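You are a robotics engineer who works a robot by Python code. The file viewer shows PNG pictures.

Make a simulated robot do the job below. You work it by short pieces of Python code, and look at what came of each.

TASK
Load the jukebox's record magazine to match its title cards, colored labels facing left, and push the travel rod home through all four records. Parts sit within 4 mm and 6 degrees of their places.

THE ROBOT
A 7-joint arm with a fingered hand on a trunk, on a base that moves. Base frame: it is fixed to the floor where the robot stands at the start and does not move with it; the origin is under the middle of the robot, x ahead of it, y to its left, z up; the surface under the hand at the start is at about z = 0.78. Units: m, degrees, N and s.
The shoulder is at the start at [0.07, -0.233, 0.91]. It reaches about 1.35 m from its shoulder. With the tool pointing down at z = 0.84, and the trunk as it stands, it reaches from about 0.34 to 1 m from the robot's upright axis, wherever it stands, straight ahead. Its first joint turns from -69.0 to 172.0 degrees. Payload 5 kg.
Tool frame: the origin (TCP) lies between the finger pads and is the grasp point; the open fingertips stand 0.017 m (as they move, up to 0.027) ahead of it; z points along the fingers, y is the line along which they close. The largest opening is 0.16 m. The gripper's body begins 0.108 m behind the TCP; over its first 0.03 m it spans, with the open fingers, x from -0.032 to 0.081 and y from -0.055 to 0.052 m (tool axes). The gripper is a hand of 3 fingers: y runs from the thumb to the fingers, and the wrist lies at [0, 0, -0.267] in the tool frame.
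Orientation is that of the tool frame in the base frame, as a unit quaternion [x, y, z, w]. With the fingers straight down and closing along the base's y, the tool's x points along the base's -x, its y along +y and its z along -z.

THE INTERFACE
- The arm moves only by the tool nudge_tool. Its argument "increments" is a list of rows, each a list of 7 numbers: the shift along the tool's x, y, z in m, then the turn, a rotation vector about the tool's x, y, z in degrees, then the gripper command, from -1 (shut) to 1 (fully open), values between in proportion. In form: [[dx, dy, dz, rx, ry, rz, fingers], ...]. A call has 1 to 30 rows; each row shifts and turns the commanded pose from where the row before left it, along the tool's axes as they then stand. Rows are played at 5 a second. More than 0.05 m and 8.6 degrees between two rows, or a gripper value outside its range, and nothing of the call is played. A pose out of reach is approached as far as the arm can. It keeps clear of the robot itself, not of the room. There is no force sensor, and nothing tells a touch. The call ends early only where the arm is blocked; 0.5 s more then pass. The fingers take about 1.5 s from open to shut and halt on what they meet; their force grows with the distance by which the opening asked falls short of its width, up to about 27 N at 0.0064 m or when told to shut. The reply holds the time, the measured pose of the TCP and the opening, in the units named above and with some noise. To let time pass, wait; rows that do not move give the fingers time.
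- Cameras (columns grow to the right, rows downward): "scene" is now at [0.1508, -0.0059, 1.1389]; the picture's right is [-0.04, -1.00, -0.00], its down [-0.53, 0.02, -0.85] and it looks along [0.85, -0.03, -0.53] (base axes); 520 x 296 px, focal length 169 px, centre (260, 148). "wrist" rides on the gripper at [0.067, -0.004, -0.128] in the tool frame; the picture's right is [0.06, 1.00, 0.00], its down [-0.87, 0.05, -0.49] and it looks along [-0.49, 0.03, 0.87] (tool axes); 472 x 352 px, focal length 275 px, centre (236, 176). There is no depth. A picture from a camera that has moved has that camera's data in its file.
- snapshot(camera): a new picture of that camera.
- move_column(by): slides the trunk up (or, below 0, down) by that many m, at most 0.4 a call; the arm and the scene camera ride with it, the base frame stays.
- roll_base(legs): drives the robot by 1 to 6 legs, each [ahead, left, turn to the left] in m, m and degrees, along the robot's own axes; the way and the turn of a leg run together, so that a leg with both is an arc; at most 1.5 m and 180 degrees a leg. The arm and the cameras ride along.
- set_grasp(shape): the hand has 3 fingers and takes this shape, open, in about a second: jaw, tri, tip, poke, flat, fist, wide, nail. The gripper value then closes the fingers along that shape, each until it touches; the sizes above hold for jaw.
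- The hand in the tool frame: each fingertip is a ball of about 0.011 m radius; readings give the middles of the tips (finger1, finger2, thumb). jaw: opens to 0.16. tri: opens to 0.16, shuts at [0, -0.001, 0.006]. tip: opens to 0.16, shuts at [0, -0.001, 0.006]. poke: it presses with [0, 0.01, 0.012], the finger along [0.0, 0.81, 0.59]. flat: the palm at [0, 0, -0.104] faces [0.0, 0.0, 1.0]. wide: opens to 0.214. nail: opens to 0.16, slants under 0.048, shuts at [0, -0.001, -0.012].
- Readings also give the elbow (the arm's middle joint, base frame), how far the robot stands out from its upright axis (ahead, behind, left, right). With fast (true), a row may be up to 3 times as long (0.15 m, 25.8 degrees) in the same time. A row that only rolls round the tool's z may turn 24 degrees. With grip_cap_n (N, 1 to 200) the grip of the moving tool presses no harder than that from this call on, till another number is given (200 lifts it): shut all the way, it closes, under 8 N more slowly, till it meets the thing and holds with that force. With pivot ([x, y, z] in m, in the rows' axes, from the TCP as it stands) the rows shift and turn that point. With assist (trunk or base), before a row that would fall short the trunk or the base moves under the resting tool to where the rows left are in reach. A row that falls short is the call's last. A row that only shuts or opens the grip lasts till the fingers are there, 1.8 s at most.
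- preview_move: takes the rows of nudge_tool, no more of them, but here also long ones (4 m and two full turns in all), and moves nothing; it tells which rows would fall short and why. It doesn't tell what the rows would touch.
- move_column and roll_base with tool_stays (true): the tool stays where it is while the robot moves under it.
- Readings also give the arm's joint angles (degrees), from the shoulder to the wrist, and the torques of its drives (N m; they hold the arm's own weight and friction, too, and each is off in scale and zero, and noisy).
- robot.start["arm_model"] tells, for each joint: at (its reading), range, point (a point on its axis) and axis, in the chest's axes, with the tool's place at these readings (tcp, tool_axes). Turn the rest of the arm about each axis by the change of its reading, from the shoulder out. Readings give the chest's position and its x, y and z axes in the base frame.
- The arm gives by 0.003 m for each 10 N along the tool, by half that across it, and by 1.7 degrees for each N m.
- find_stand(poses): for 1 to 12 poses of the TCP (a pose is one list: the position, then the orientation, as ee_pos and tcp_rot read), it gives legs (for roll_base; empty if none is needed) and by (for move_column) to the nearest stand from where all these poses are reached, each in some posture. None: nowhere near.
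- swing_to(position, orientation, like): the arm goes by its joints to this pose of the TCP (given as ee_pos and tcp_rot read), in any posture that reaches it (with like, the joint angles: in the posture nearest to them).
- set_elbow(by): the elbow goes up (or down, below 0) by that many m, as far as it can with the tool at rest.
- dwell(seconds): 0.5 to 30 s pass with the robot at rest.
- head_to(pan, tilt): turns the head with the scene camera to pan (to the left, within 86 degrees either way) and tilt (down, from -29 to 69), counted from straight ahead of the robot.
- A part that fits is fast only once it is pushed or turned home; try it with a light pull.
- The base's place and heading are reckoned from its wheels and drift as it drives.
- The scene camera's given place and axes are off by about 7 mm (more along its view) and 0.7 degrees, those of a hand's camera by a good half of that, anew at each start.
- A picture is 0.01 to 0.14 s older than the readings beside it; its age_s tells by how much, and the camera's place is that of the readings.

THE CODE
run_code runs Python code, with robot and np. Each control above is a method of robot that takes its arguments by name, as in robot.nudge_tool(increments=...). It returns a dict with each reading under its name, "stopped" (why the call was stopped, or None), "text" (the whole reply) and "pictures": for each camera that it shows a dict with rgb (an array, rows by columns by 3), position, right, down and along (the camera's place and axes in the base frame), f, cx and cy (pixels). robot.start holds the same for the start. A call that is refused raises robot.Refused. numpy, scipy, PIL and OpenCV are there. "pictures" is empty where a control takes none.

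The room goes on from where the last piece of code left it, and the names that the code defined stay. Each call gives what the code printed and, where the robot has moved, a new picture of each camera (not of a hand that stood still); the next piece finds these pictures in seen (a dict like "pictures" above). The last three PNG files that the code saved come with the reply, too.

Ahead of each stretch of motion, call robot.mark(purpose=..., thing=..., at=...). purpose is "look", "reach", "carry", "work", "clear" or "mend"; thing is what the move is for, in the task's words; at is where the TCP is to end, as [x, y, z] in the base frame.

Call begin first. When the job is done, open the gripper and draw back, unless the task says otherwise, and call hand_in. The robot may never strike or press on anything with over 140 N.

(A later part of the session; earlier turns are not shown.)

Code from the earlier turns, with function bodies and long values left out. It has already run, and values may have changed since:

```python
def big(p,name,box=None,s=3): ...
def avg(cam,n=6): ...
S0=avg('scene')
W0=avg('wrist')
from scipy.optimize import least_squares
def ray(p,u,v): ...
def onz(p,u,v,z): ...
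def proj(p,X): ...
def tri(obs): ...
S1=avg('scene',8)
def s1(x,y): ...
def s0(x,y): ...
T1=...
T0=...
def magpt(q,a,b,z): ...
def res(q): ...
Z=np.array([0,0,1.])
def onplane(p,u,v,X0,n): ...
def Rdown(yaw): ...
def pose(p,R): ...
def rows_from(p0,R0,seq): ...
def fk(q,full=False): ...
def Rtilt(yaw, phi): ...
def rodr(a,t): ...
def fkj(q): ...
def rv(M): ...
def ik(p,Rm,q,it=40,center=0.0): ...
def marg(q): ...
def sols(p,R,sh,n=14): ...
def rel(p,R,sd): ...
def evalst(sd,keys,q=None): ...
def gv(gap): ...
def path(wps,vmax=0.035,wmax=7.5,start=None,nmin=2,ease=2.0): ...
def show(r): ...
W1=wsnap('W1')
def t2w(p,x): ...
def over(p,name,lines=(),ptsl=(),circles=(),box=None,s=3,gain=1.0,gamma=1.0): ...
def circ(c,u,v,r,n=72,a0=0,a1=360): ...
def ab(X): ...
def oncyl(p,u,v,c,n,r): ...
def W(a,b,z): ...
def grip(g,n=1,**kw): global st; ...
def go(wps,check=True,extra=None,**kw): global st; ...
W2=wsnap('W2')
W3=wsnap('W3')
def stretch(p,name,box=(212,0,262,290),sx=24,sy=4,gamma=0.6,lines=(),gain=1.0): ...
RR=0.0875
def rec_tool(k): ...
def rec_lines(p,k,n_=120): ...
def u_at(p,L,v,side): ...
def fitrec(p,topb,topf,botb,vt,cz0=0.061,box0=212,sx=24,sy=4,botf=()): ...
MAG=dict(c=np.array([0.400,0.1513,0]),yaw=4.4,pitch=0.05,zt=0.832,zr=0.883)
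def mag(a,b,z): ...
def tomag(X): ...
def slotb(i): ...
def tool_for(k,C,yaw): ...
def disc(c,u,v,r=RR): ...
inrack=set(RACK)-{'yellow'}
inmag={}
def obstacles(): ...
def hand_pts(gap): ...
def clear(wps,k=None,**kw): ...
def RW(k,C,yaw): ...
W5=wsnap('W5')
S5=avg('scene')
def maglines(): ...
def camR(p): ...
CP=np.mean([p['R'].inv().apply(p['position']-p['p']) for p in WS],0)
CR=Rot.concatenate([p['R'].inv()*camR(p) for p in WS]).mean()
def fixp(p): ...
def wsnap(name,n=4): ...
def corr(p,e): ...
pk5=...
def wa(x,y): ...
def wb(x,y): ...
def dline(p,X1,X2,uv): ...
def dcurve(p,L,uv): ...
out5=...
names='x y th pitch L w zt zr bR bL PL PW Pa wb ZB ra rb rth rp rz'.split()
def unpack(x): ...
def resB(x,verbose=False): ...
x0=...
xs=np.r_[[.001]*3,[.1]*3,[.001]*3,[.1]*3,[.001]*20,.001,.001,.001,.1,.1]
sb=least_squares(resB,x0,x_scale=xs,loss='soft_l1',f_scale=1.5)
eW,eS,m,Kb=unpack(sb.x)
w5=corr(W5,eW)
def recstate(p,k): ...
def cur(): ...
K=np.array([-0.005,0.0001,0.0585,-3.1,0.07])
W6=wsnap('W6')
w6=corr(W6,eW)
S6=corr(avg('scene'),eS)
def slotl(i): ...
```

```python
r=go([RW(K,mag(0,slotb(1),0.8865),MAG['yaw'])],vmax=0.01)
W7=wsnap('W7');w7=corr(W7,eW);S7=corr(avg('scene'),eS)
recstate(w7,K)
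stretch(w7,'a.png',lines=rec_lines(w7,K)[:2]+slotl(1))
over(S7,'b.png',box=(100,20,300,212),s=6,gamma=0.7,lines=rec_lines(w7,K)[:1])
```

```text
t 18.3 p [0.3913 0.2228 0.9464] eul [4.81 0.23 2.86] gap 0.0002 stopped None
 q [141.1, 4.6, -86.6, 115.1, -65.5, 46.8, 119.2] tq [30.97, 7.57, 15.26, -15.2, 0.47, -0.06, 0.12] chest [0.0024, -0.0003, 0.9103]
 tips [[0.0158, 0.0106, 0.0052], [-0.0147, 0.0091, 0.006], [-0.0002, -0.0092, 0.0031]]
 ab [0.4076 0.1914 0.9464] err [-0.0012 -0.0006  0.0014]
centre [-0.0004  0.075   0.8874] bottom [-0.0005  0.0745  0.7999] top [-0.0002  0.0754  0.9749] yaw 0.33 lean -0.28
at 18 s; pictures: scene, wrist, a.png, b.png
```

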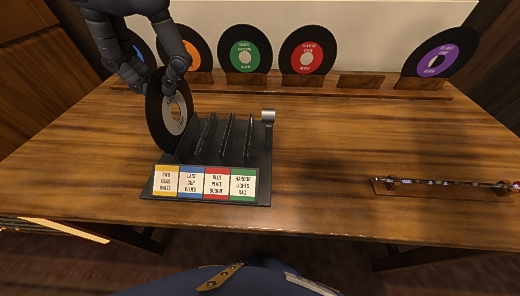

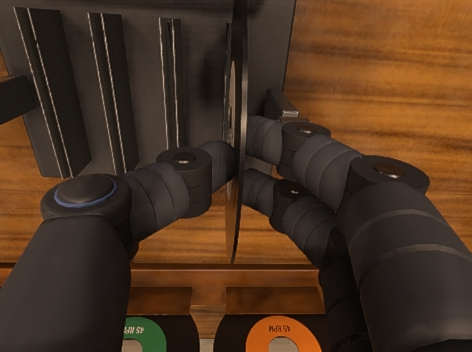

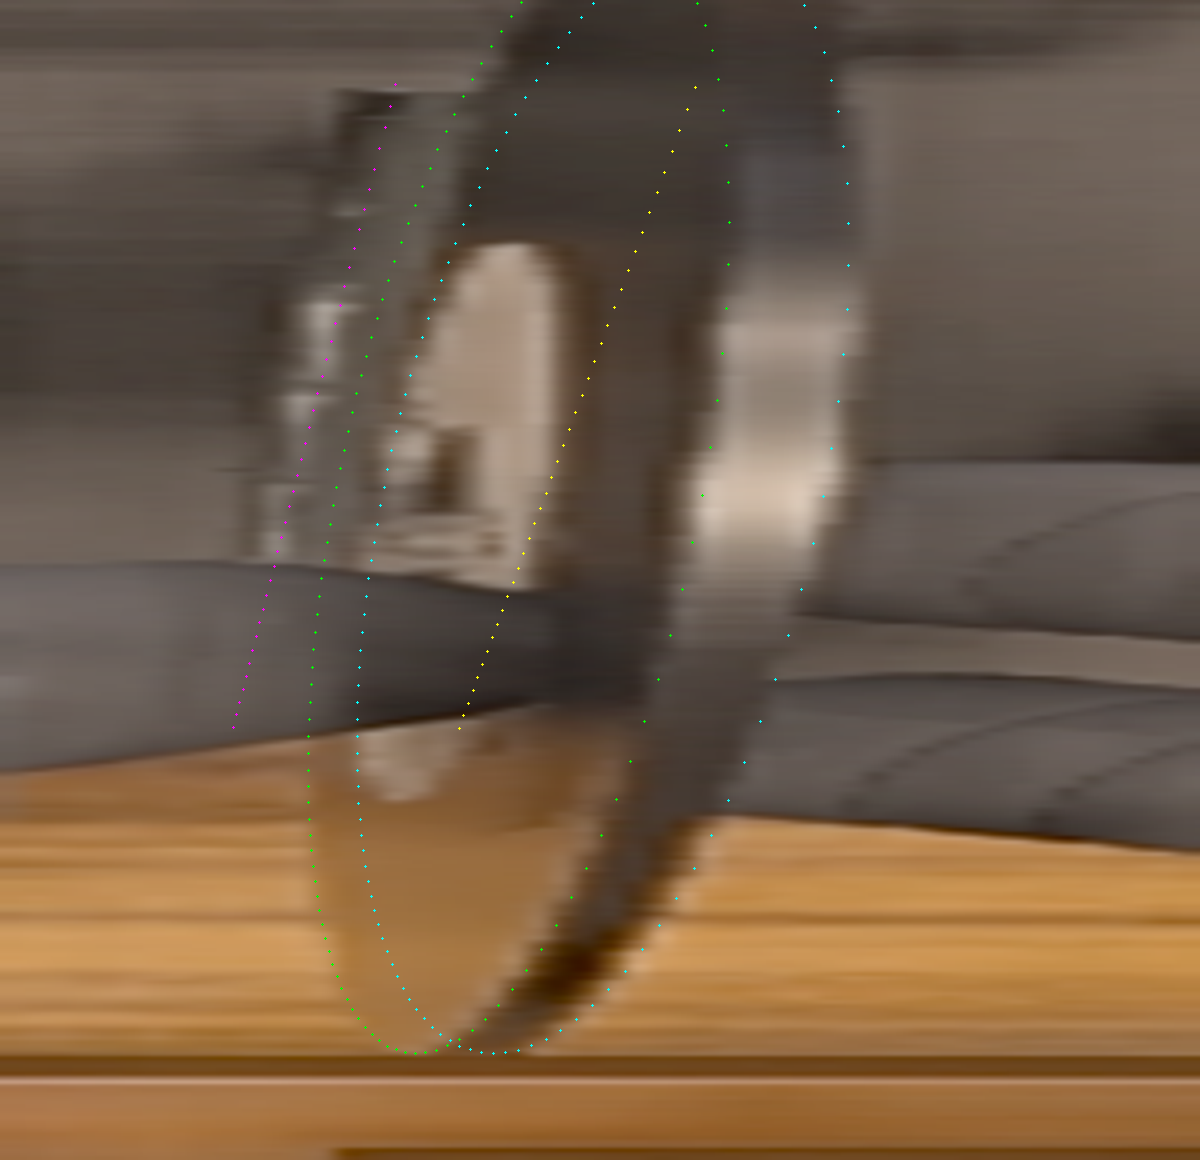

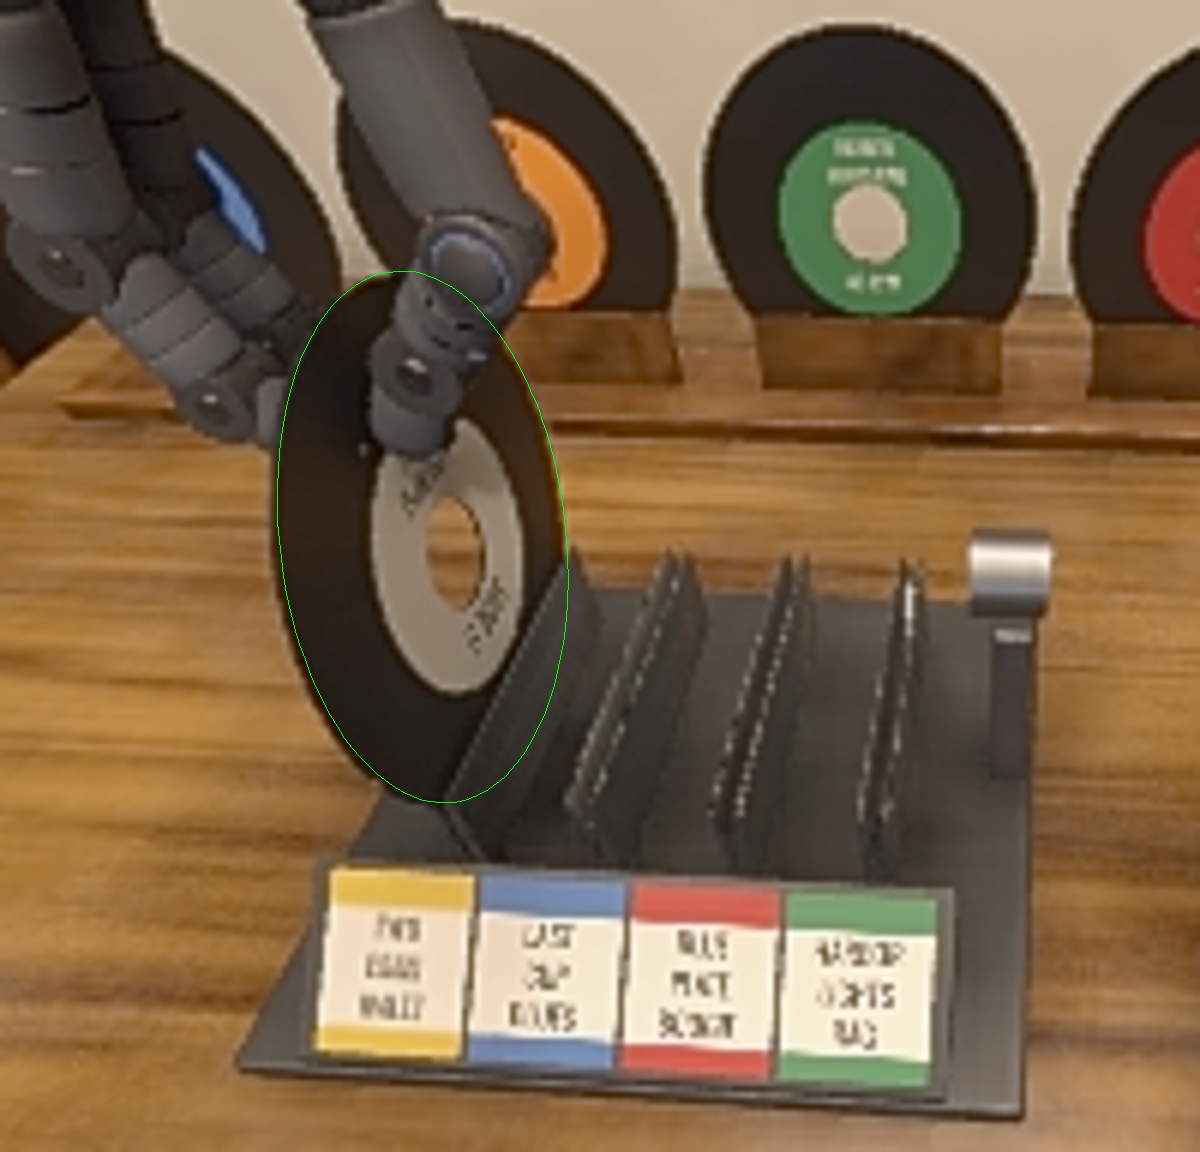

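```python
def ontool(p,u,v,x):
    X=onplane(p,u,v,t2w(p,[x,0,0]),p['R'].apply([1,0,0]));return p['R'].inv().apply(X-p['p'])
for nm,p,L in(('closed',W3,[(553,472,.011),(469,480,.011),(260,575,.013),(122,610,.013),(920,386,.026),(992,400,.026),(1168,508,.028),(1291,545,.028)]),('25mm',W2,[(476,472,.011),(392,485,.011),(168,580,.013),(20,630,.013),(1000,393,.026),(1072,410,.026),(1260,522,.028),(1390,565,.028)])):
    print(nm,[ontool(corr(p,eW),u/3,v/3,x)[1:].round(4) for u,v,x in L])
robot.mark(purpose="clear",thing="yellow record in slot 1",at=[0.392,0.223,1.0])
r=grip(gv(0.025))
W8=wsnap('W8');w8=corr(W8,eW);S8=corr(avg('scene'),eS)
ma=mag(1,0,0)-mag(0,0,0);mb=mag(0,1,0)-mag(0,0,0)
def seat(i,z=None): return [circ(mag(0,slotb(i)-0.001,z or MAG['zr']),ma,Z,r_,120) for r_ in(RR,0.019)]
stretch(w8,'a.png',lines=seat(1)[:1]+slotl(1))
over(S8,'b.png',box=(130,50,220,170),s=9,gamma=0.7,lines=seat(1))
```

```text
closed [array([-0.0234, -0.0157]), array([-0.0348, -0.0197]), array([-0.0502, -0.0493]), array([-0.0606, -0.0568]), array([ 0.0294, -0.0123]), array([ 0.0386, -0.0167]), array([ 0.0456, -0.052 ]), array([ 0.0542, -0.0586])]
25mm [array([-0.0345, -0.017 ]), array([-0.0449, -0.0224]), array([-0.0592, -0.0511]), array([-0.068 , -0.0608]), array([ 0.0407, -0.0136]), array([ 0.0491, -0.0191]), array([ 0.0539, -0.0541]), array([ 0.0617, -0.0616])]
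t 19.6 p [0.3912 0.2228 0.9465] eul [4.81 0.23 2.86] gap 0.0253 stopped None
 q [141.1, 4.6, -86.6, 115.1, -65.5, 46.8, 119.2] tq [30.43, 7.42, 14.77, -14.75, 0.36, -0.07, 0.14] chest [0.0023, -0.0003, 0.9103]
 tips [[0.0155, 0.0212, 0.0059], [-0.0149, 0.0223, 0.0062], [0.0001, -0.024, 0.0041]]
at 20 s; pictures: scene, wrist, a.png, b.png
```

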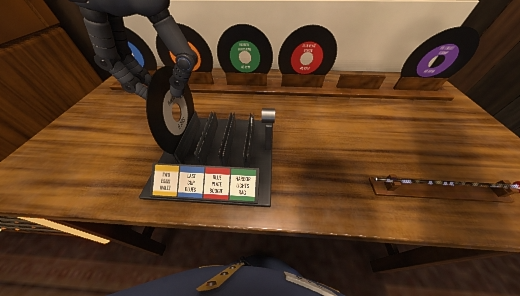

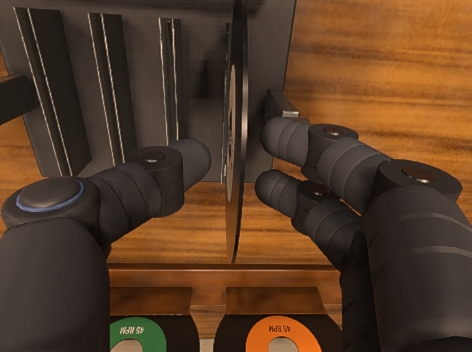

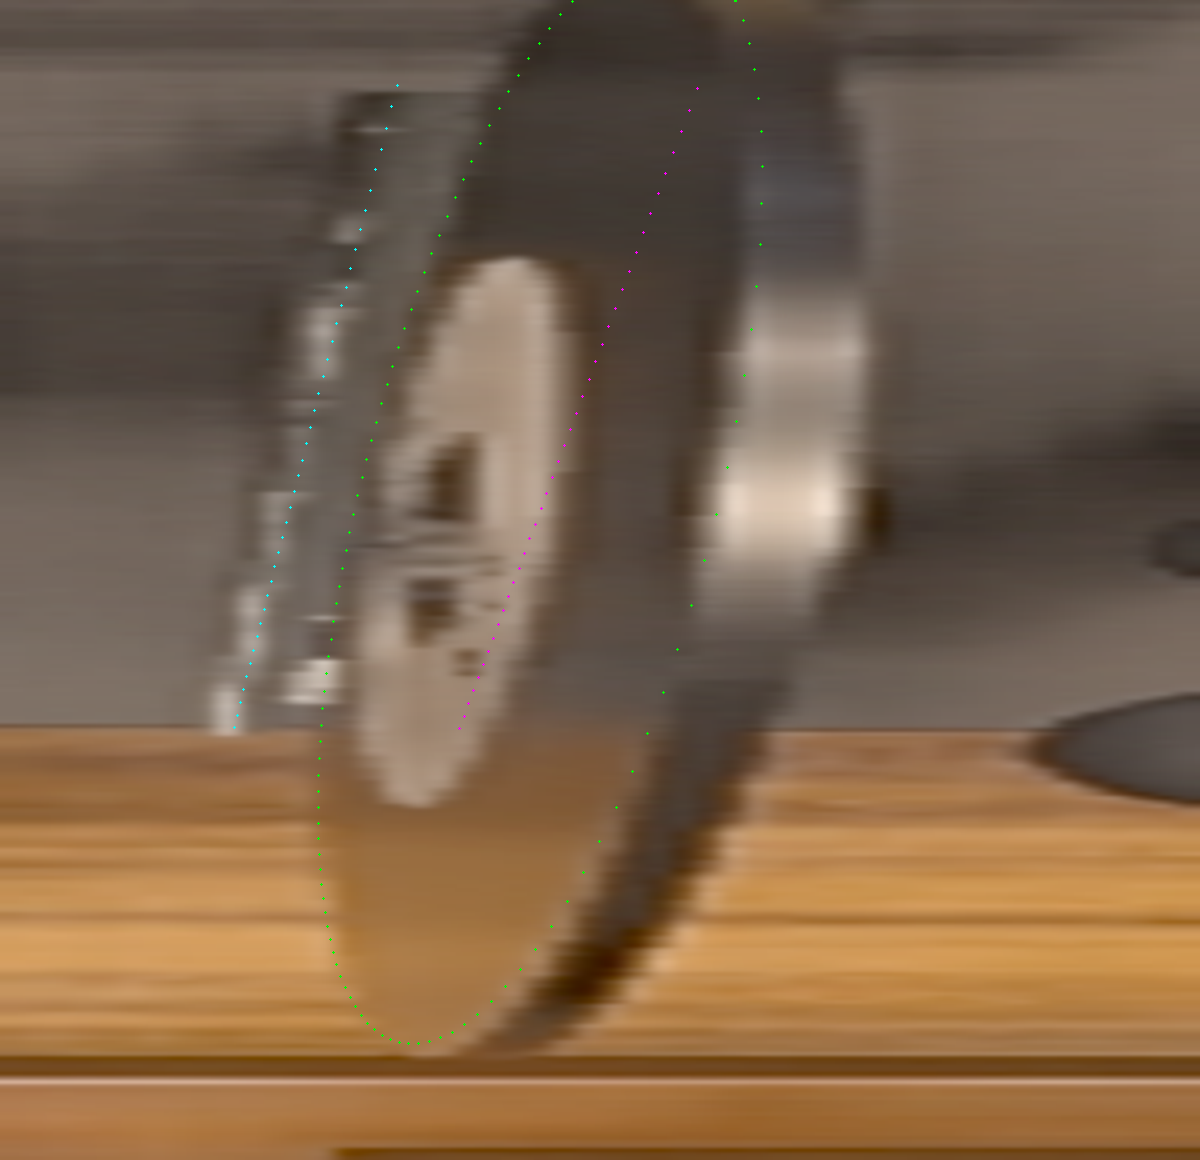

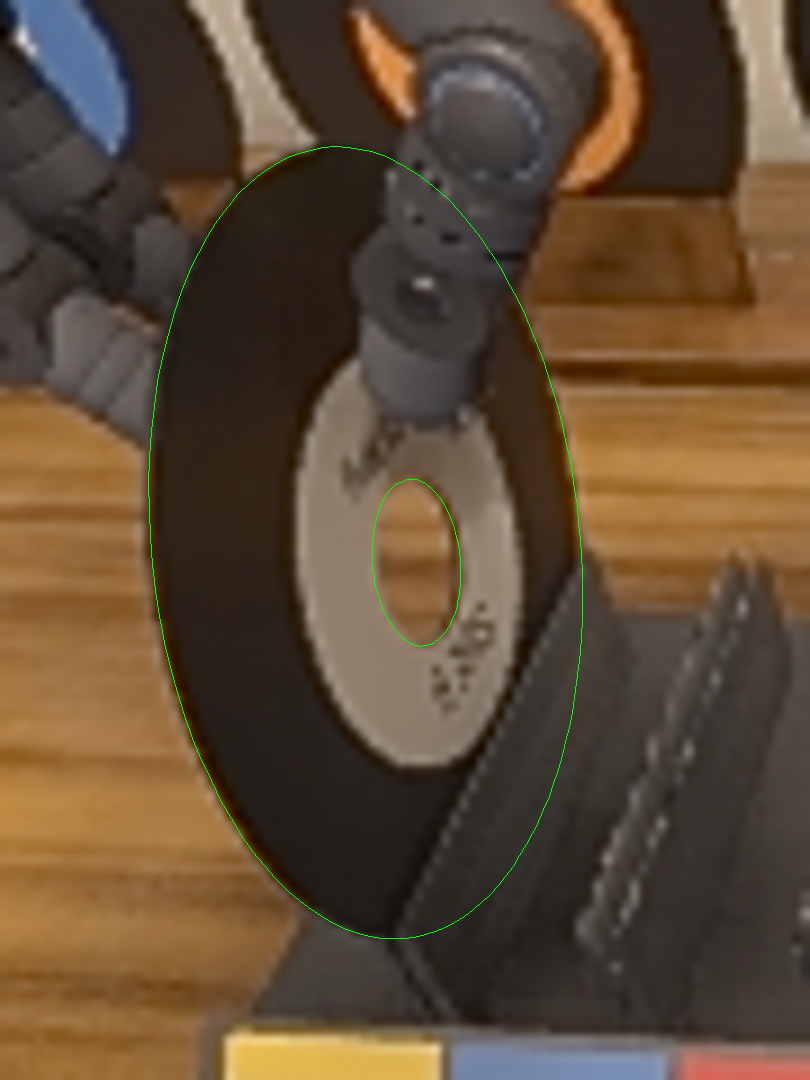

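```python
RYAW=np.degrees(m['rth'])
RACK={n:magpt((0,0,m['rth']),m['ra']+0.001,m['rb']+(i-1)*m['rp'],m['rz']) for i,n in enumerate(['purple','yellow','red','green','orange','blue'])}
print(RACK)
inmag[1]='yellow'
def hand_pts(gap):
    h=gap/2;P=[]
    for y,yt,z in[(0.010+h,0.010+h,0.005),(0.027+h*.9,0.023+h*.9,-0.015),(0.035+h*.8,0.036+h*.8,-0.035),(0.044+h*.7,0.049+h*.7,-0.055),(0.043,0.045,-0.108)]:
        P+=[[0.015,y,z],[-0.015,y,z],[0,-yt,z]]
    return np.array(P)
Rg=Rdown(90+RYAW)
p,R=cur()
wps=[(p+[0,0,0.055],R,gv(0.025)),(np.array([0.5,0.12,1.04]),Rdown(40),gv(0.03)),(RACK['red']+[-0.015,0.01,0.145],Rdown(92),gv(0.035)),(RACK['red']+[0,0,0.12],Rg,gv(0.035))]
clear(wps)
robot.mark(purpose="reach",thing="red record (Blue Plate Boogie)",at=list(RACK['red']+[0,0,0.0755]))
r=go(wps)
W9=wsnap('W9');w9=corr(W9,eW);S9=corr(avg('scene'),eS)
ra_=np.array([np.cos(m['rth']),np.sin(m['rth']),0]);rb_=np.cross(Z,ra_)
def rackl(n): return [circ(RACK[n]+ra_*s,rb_,Z,RR,120) for s in(.001,-.001)]
stretch(w9,'a.png',lines=rackl('red'))
over(S9,'b.png',box=(100,20,340,212),s=5,gamma=0.7,lines=seat(1)+rackl('red')[:1])
```

```text
{'purple': array([ 0.7273, -0.4337,  0.8872]), 'yellow': array([ 0.7128, -0.2441,  0.8872]), 'red': array([ 0.6983, -0.0544,  0.8872]), 'green': array([0.6838, 0.1352, 0.8872]), 'orange': array([0.6693, 0.3248, 0.8872]), 'blue': array([0.6548, 0.5144, 0.8872])}
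rows 17 {('hand', 'slot1'): (np.float64(0.011), 1), ('hand', 'red'): (np.float64(0.027), 16)}
t 23.6 p [ 0.6965 -0.0546  1.0076] eul [94.13 -0.16  0.01] gap 0.0351 stopped None
 q [151.8, 15.4, -127.7, 96.5, -69.2, 56.0, -23.0] tq [39.37, 0.96, 12.32, -16.36, 0.09, 0.02, 0.03] chest [0.0039, -0.0023, 0.9094]
 tips [[0.015, 0.0279, 0.0066], [-0.0149, 0.0272, 0.0076], [-0.0002, -0.0298, 0.0048]]
 ab [ 0.6901 -0.1091  1.0076] err [-0.0018 -0.0002  0.0004]
at 24 s; pictures: scene, wrist, a.png, b.png
```

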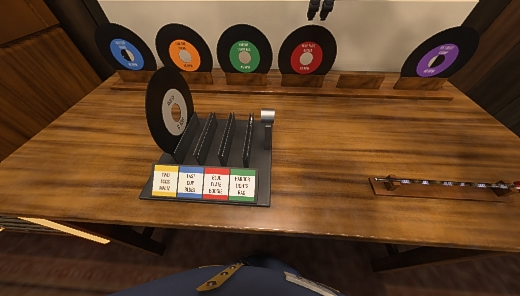

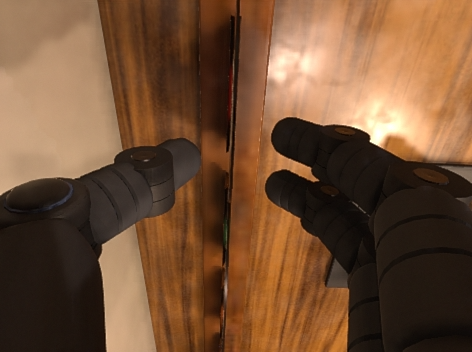

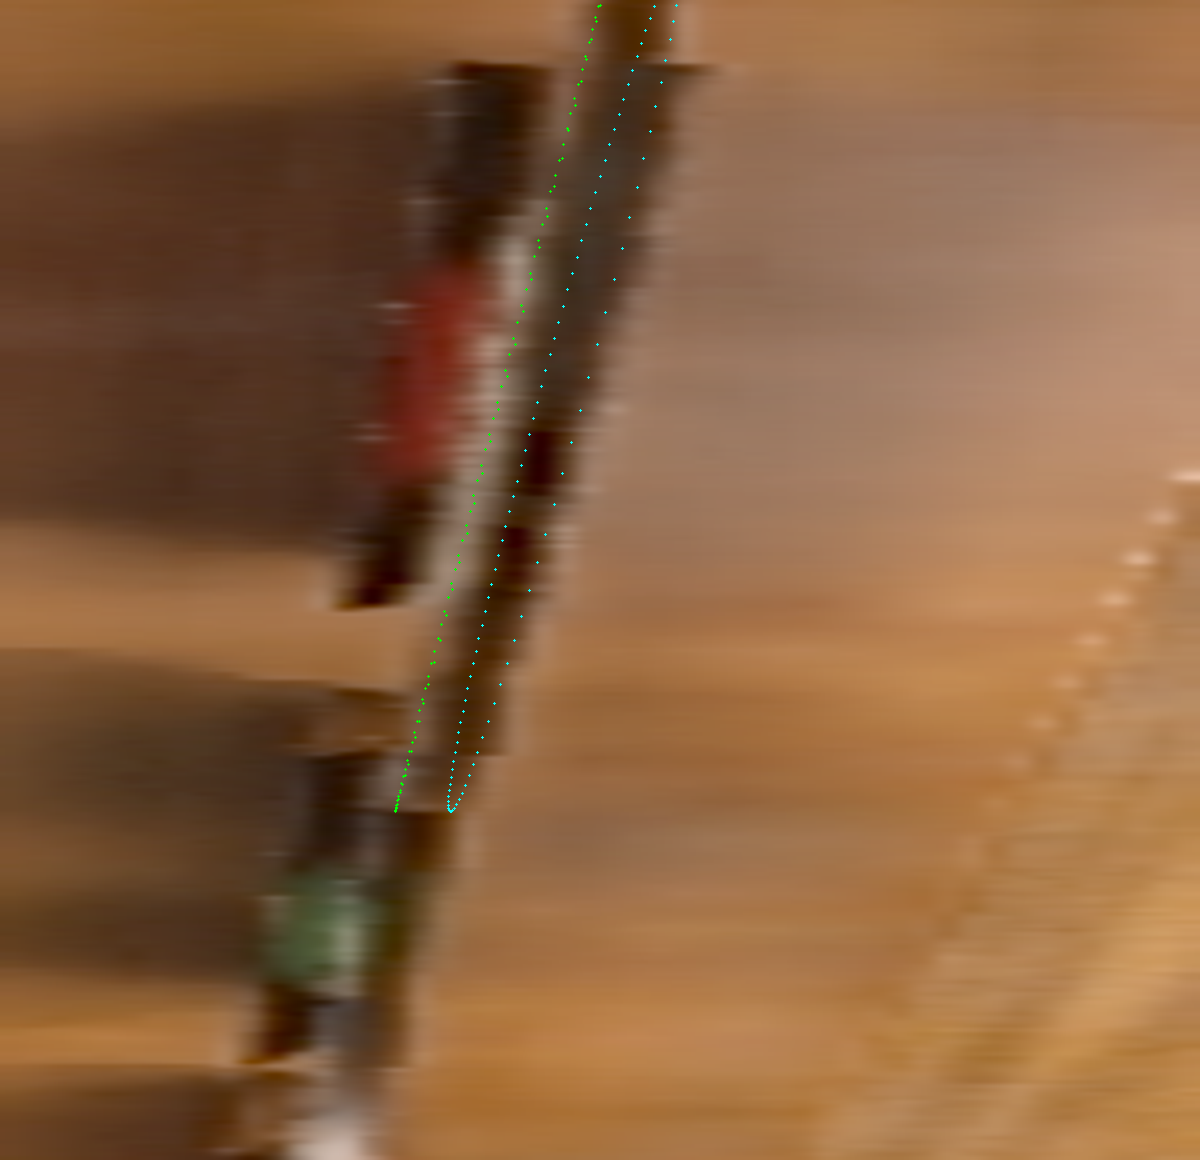

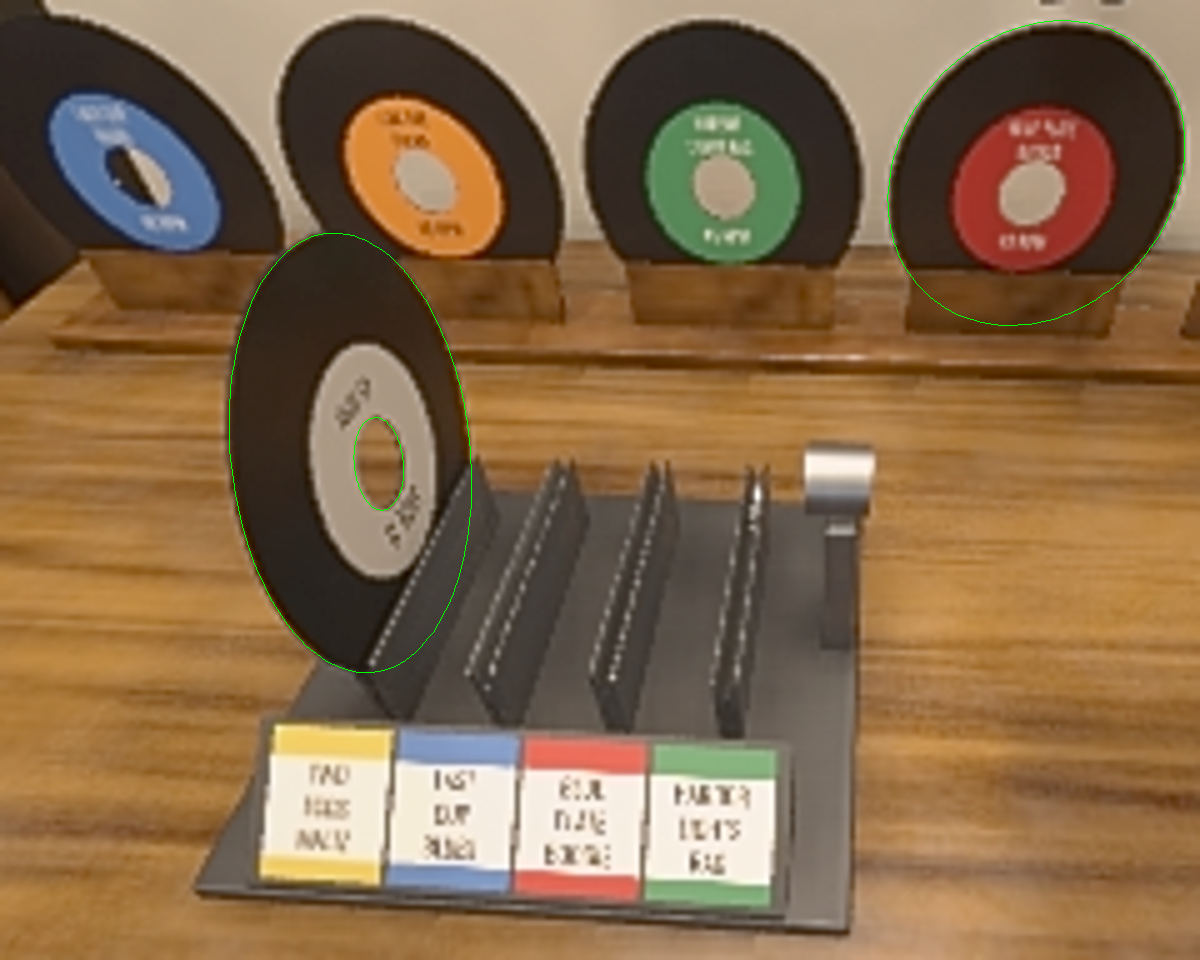

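```python
r=go([(RACK['red']-ra_*0.0005+[0,0,0.0755],Rg,gv(0.022))],vmax=0.02)
Wg=wsnap('Wg_red');wg=corr(Wg,eW)
d=wg['R'].inv().apply(RACK['red']-wg['p']);print('record centre in tool',d)
assert abs(d[1])<0.003
r=grip(-1,grip_cap_n=15)
inrack.discard('red')
robot.mark(purpose="carry",thing="red record to slot 3 (Blue Plate Boogie)",at=list(mag(0,slotb(3),0.961)))
p,R=cur()
r=go([(p+[0,0,0.062],Rg,-1)],vmax=0.02)
W10=wsnap('W10');w10=corr(W10,eW)
K=np.array([d[0],0,d[2],-2.5,0.0])
stretch(w10,'a.png',lines=rec_lines(w10,K)[:2])
```

```text
t 25.2 p [ 0.697  -0.0557  0.9616] eul [94.46 -0.01 -0.16] gap 0.0245 stopped None
 q [148.5, 17.3, -126.1, 100.1, -67.2, 51.3, -19.5] tq [40.8, -2.26, 13.74, -15.63, 0.31, -0.02, 0.12] chest [0.004, -0.0023, 0.9094]
 tips [[0.0146, 0.0219, 0.0063], [-0.0153, 0.0225, 0.0061], [-0.0002, -0.0224, 0.0046]]
 ab [ 0.6905 -0.1102  0.9616] err [-0.0008 -0.0012 -0.0011]
record centre in tool [-0.0005 -0.0009  0.0742]
t 27.1 p [ 0.6971 -0.0557  0.9615] eul [94.46 -0.01 -0.16] gap 0.0022 stopped None
 q [148.5, 17.3, -126.1, 100.1, -67.2, 51.3, -19.5] tq [40.3, -1.37, 13.43, -16.62, 0.22, -0.07, -0.01] chest [0.004, -0.0023, 0.9093]
 tips [[0.0151, 0.0089, 0.0046], [-0.0147, 0.0089, 0.0048], [-0.0001, -0.0094, 0.0027]]
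t 28.7 p [ 0.6969 -0.0552  1.0243] eul [94.54  0.   -0.  ] gap 0.0022 stopped None
 q [152.6, 14.7, -128.3, 94.8, -70.3, 57.7, -25.4] tq [38.18, -1.43, 12.61, -16.29, 0.25, -0.14, 0.08] chest [0.0038, -0.0022, 0.9091]
 tips [[0.0151, 0.0089, 0.0046], [-0.0147, 0.0089, 0.0048], [-0.0001, -0.0094, 0.0027]]
 ab [ 0.6904 -0.1097  1.0243] err [-0.0005 -0.0001  0.0009]
at 29 s; pictures: scene, wrist, a.png
```

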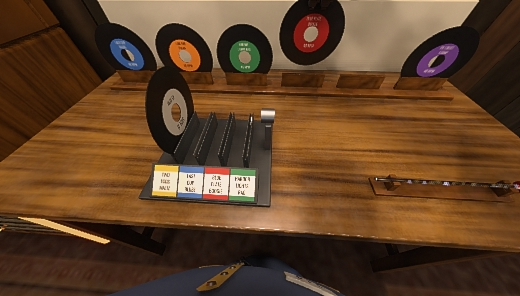

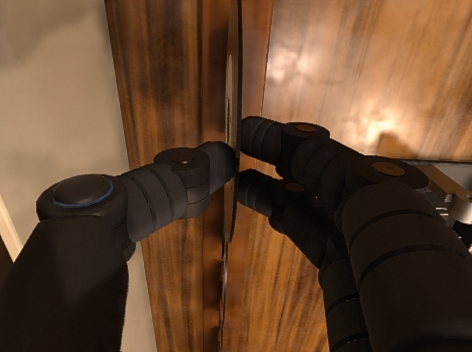

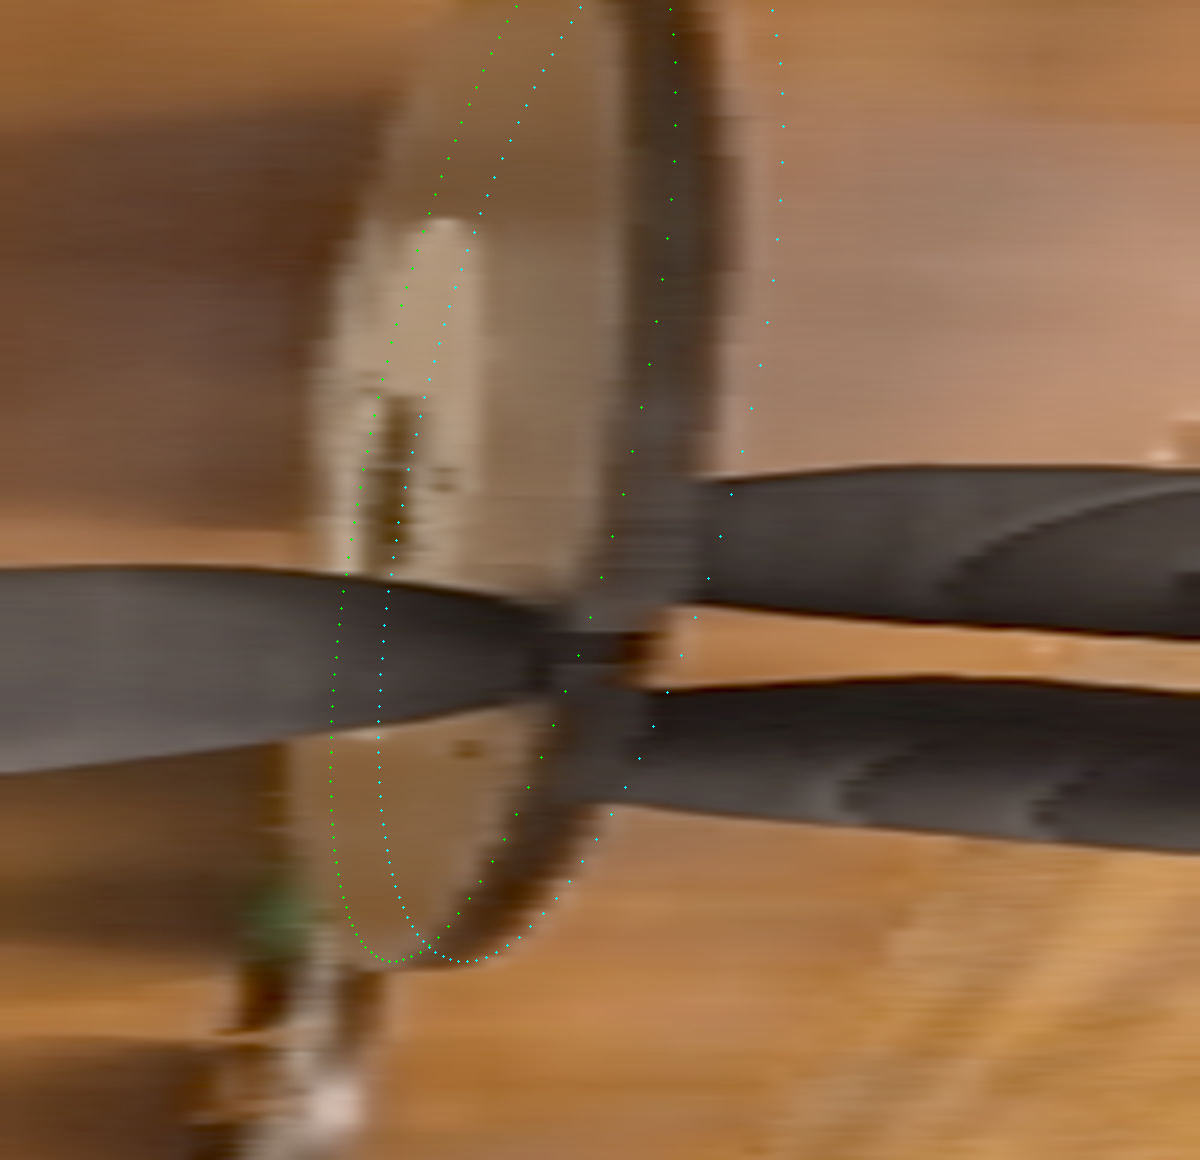

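```python
K=fitrec(w10,[(622,60),(625,200),(612,400),(592,540),(525,750),(480,860)],[(715,60),(735,200),(718,400),(655,650),(590,830),(530,920)],[(412,80),(365,200),(322,330),(308,450),(290,770)],970,cz0=0.0742)
wps=[RW(K,[0.635,-0.035,0.975],85),RW(K,[0.50,0.07,1.005],35),RW(K,mag(0.012,slotb(3)-0.004,0.985),7),RW(K,mag(0,slotb(3),0.946),MAG['yaw'])]
clear(wps,K)
print(robot.preview_move(increments=path(wps)[1])['text'])
```

```text
rec [-0.0025 -0.0006  0.0743 -3.2821 -0.13  ] [-0.2  0.  -0.1 -0.2  0.1  0.   0.2 -0.1  0.1  0.3 -0.1 -0.1 -0.1 -0.   0.3 -0.1 -0.1  0.   0. ]
rows 16 {('rec', 'green'): (np.float64(0.023), 0), ('rec', 'stands'): (np.float64(0.03), 0), ('rec', 'walls'): (np.float64(0.027), 15)}
every row is in reach
fingertips at the last pose, as now bent (base frame): [[0.386, 0.133, 1.017], [0.416, 0.135, 1.017], [0.403, 0.115, 1.018]]
at 29 s; pictures: scene, wrist
```

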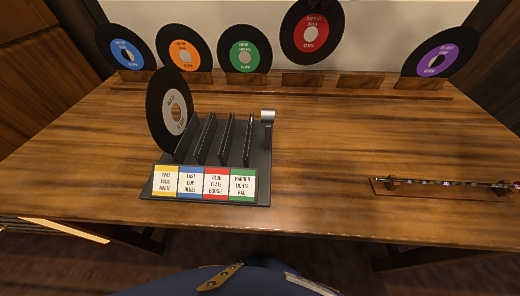

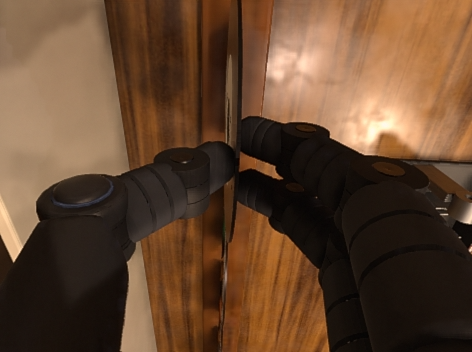

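```python
r=go(wps)
W11=wsnap('W11');w11=corr(W11,eW);S11r=avg('scene');S11=corr(S11r,eS)
recstate(w11,K);print(slotb(3))
stretch(w11,'a.png',lines=rec_lines(w11,K)[:2]+slotl(3))
over(w11,'b.png',gamma=0.7,lines=maglines())
over(S11,'c.png',box=(130,0,300,180),s=6,gamma=0.7,lines=rec_lines(w11,K)[:1])
```

```text
t 32.3 p [0.4022 0.1234 1.022 ] eul [4.35 0.23 3.09] gap 0.0022 stopped None
 q [146.6, 15.4, -87.1, 116.9, -70.2, 55.1, 110.6] tq [28.26, 2.96, 13.23, -15.93, 0.52, 0.08, 0.05] chest [0.0006, -0.0022, 0.9092]
 tips [[0.0151, 0.0089, 0.0046], [-0.0147, 0.0089, 0.0048], [-0.0001, -0.0094, 0.0027]]
 ab [0.4106 0.0915 1.022 ] err [-0.0005 -0.0003  0.0017]
centre [-0.0007 -0.0244  0.9467] bottom [-0.0008 -0.0248  0.8592] top [-0.0005 -0.0241  1.0342] yaw -0.01 lean -0.21
-0.025224422692372128
at 32 s; pictures: scene, wrist, a.png, b.png, c.png
```

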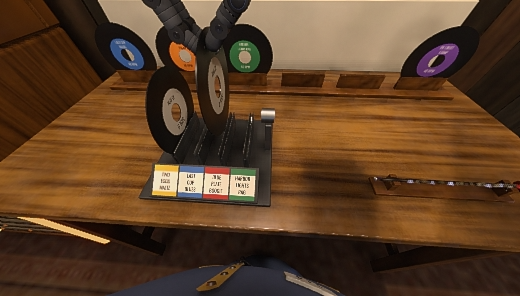

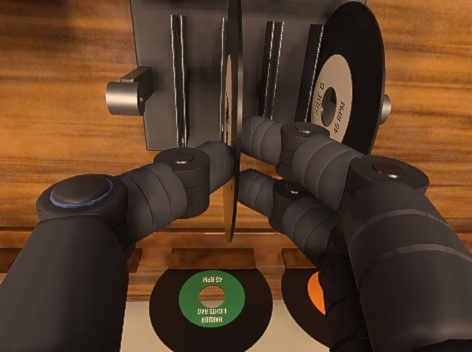

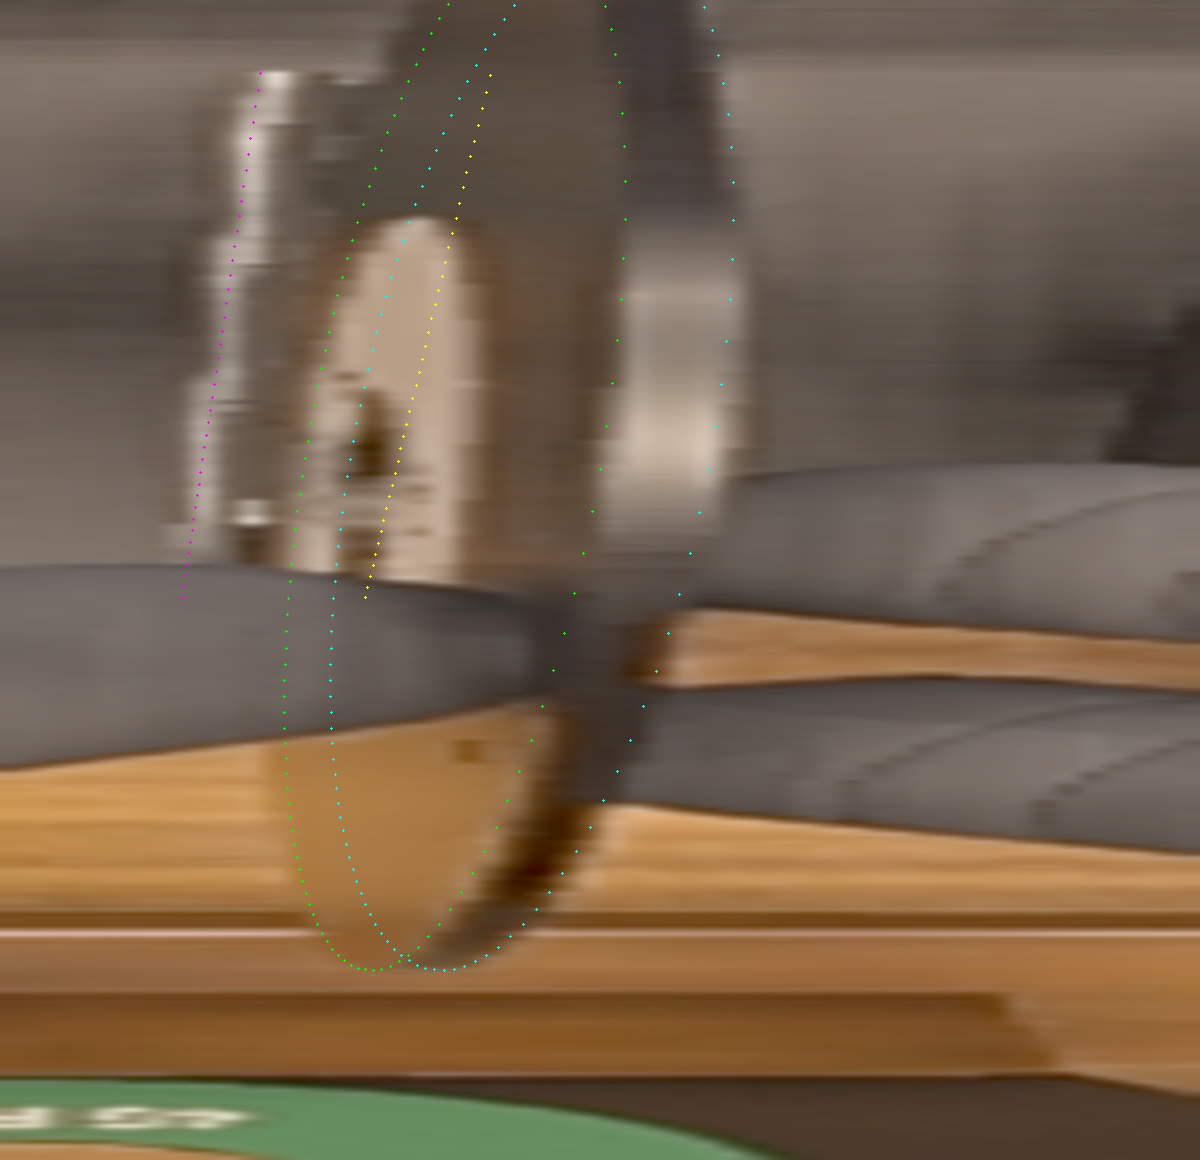

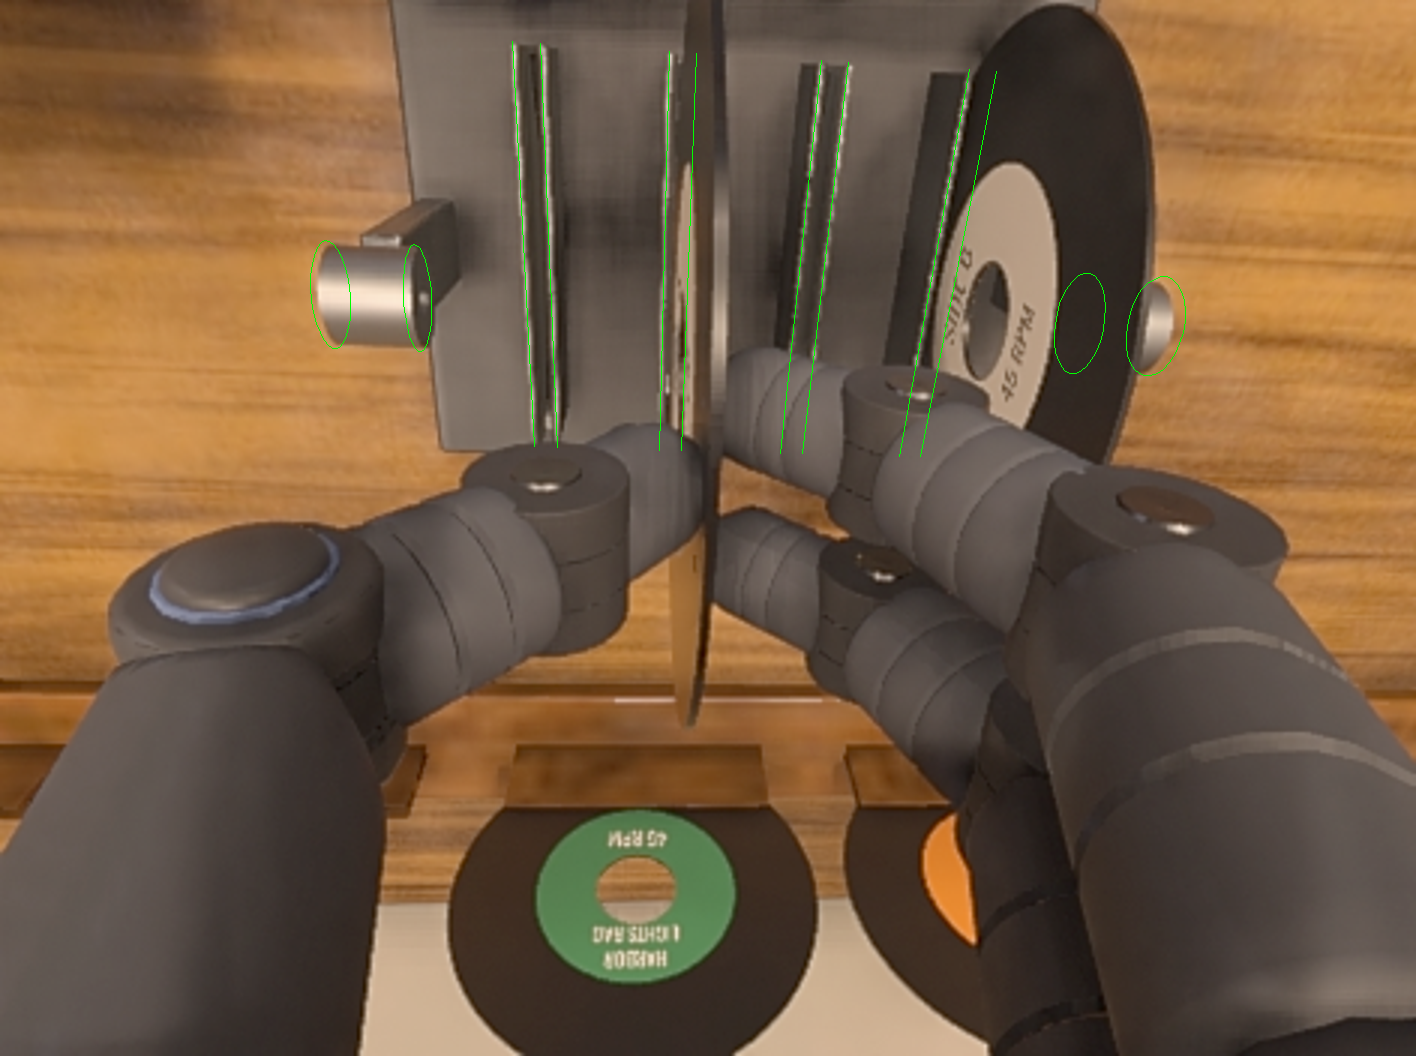

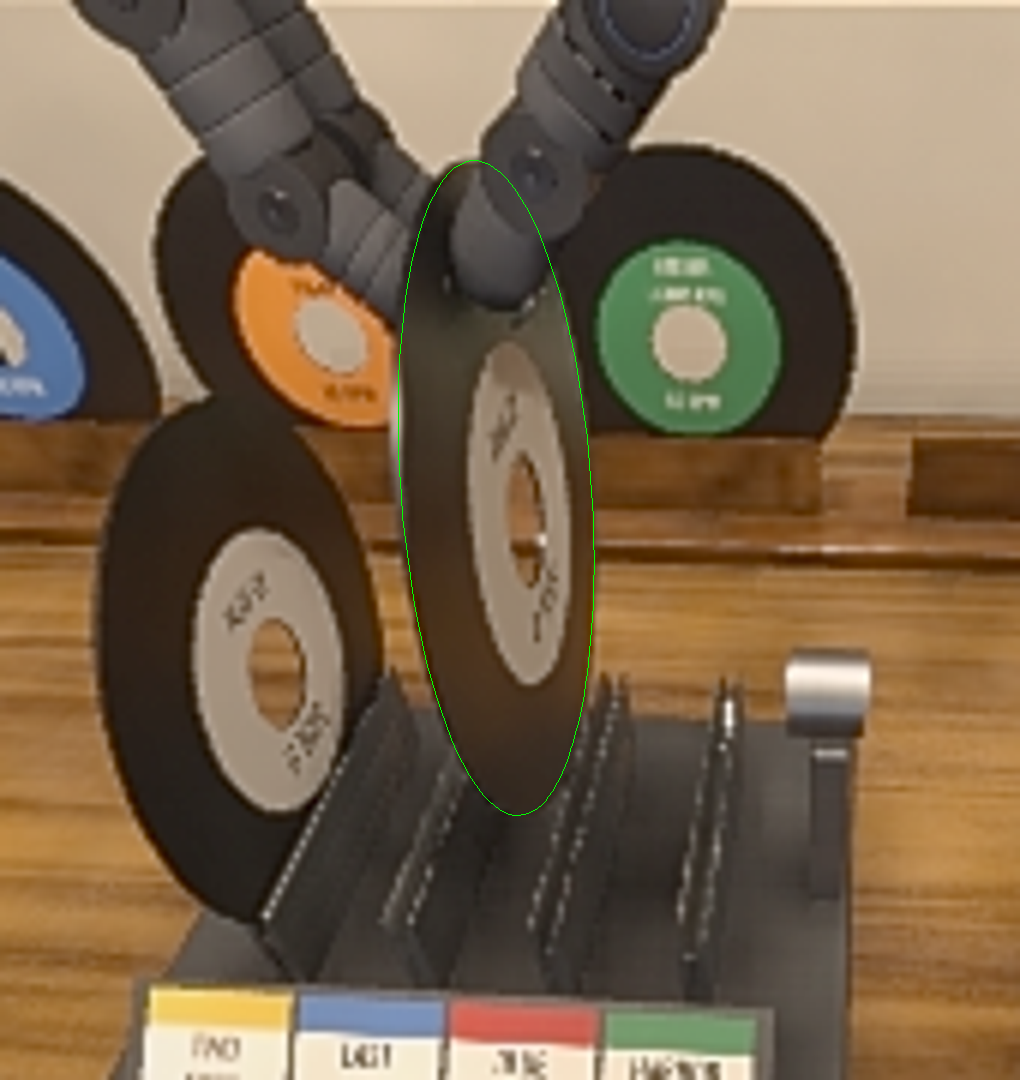

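```python
K[3]=-3.65;K[1]=-0.0005
r=go([RW(K,mag(0,slotb(3),0.93),MAG['yaw']),RW(K,mag(0,slotb(3),0.8865),MAG['yaw'])],vmax=0.012)
W12=wsnap('W12');w12=corr(W12,eW);S12=corr(avg('scene'),eS)
recstate(w12,K)
stretch(w12,'a.png',lines=rec_lines(w12,K)[:2]+slotl(3))
over(S12,'c.png',box=(130,0,300,180),s=6,gamma=0.7,lines=seat(3))
```

```text
t 34.2 p [0.4025 0.1234 0.9612] eul [4.46 0.49 3.65] gap 0.0022 stopped None
 q [141.7, 15.6, -86.9, 122.3, -66.9, 48.9, 116.1] tq [31.0, 3.72, 13.98, -15.53, 0.52, -0.17, 0.2] chest [0.0008, -0.0021, 0.9096]
 tips [[0.0151, 0.0089, 0.0046], [-0.0147, 0.0089, 0.0048], [-0.0001, -0.0094, 0.0027]]
 ab [0.4109 0.0914 0.9612] err [-0.0002 -0.0002  0.0004]
centre [ 0.     -0.0251  0.886 ] bottom [-0.0004 -0.025   0.7985] top [ 0.0005 -0.0252  0.9735] yaw 0.13 lean 0.09
at 34 s; pictures: scene, wrist, a.png, c.png
```

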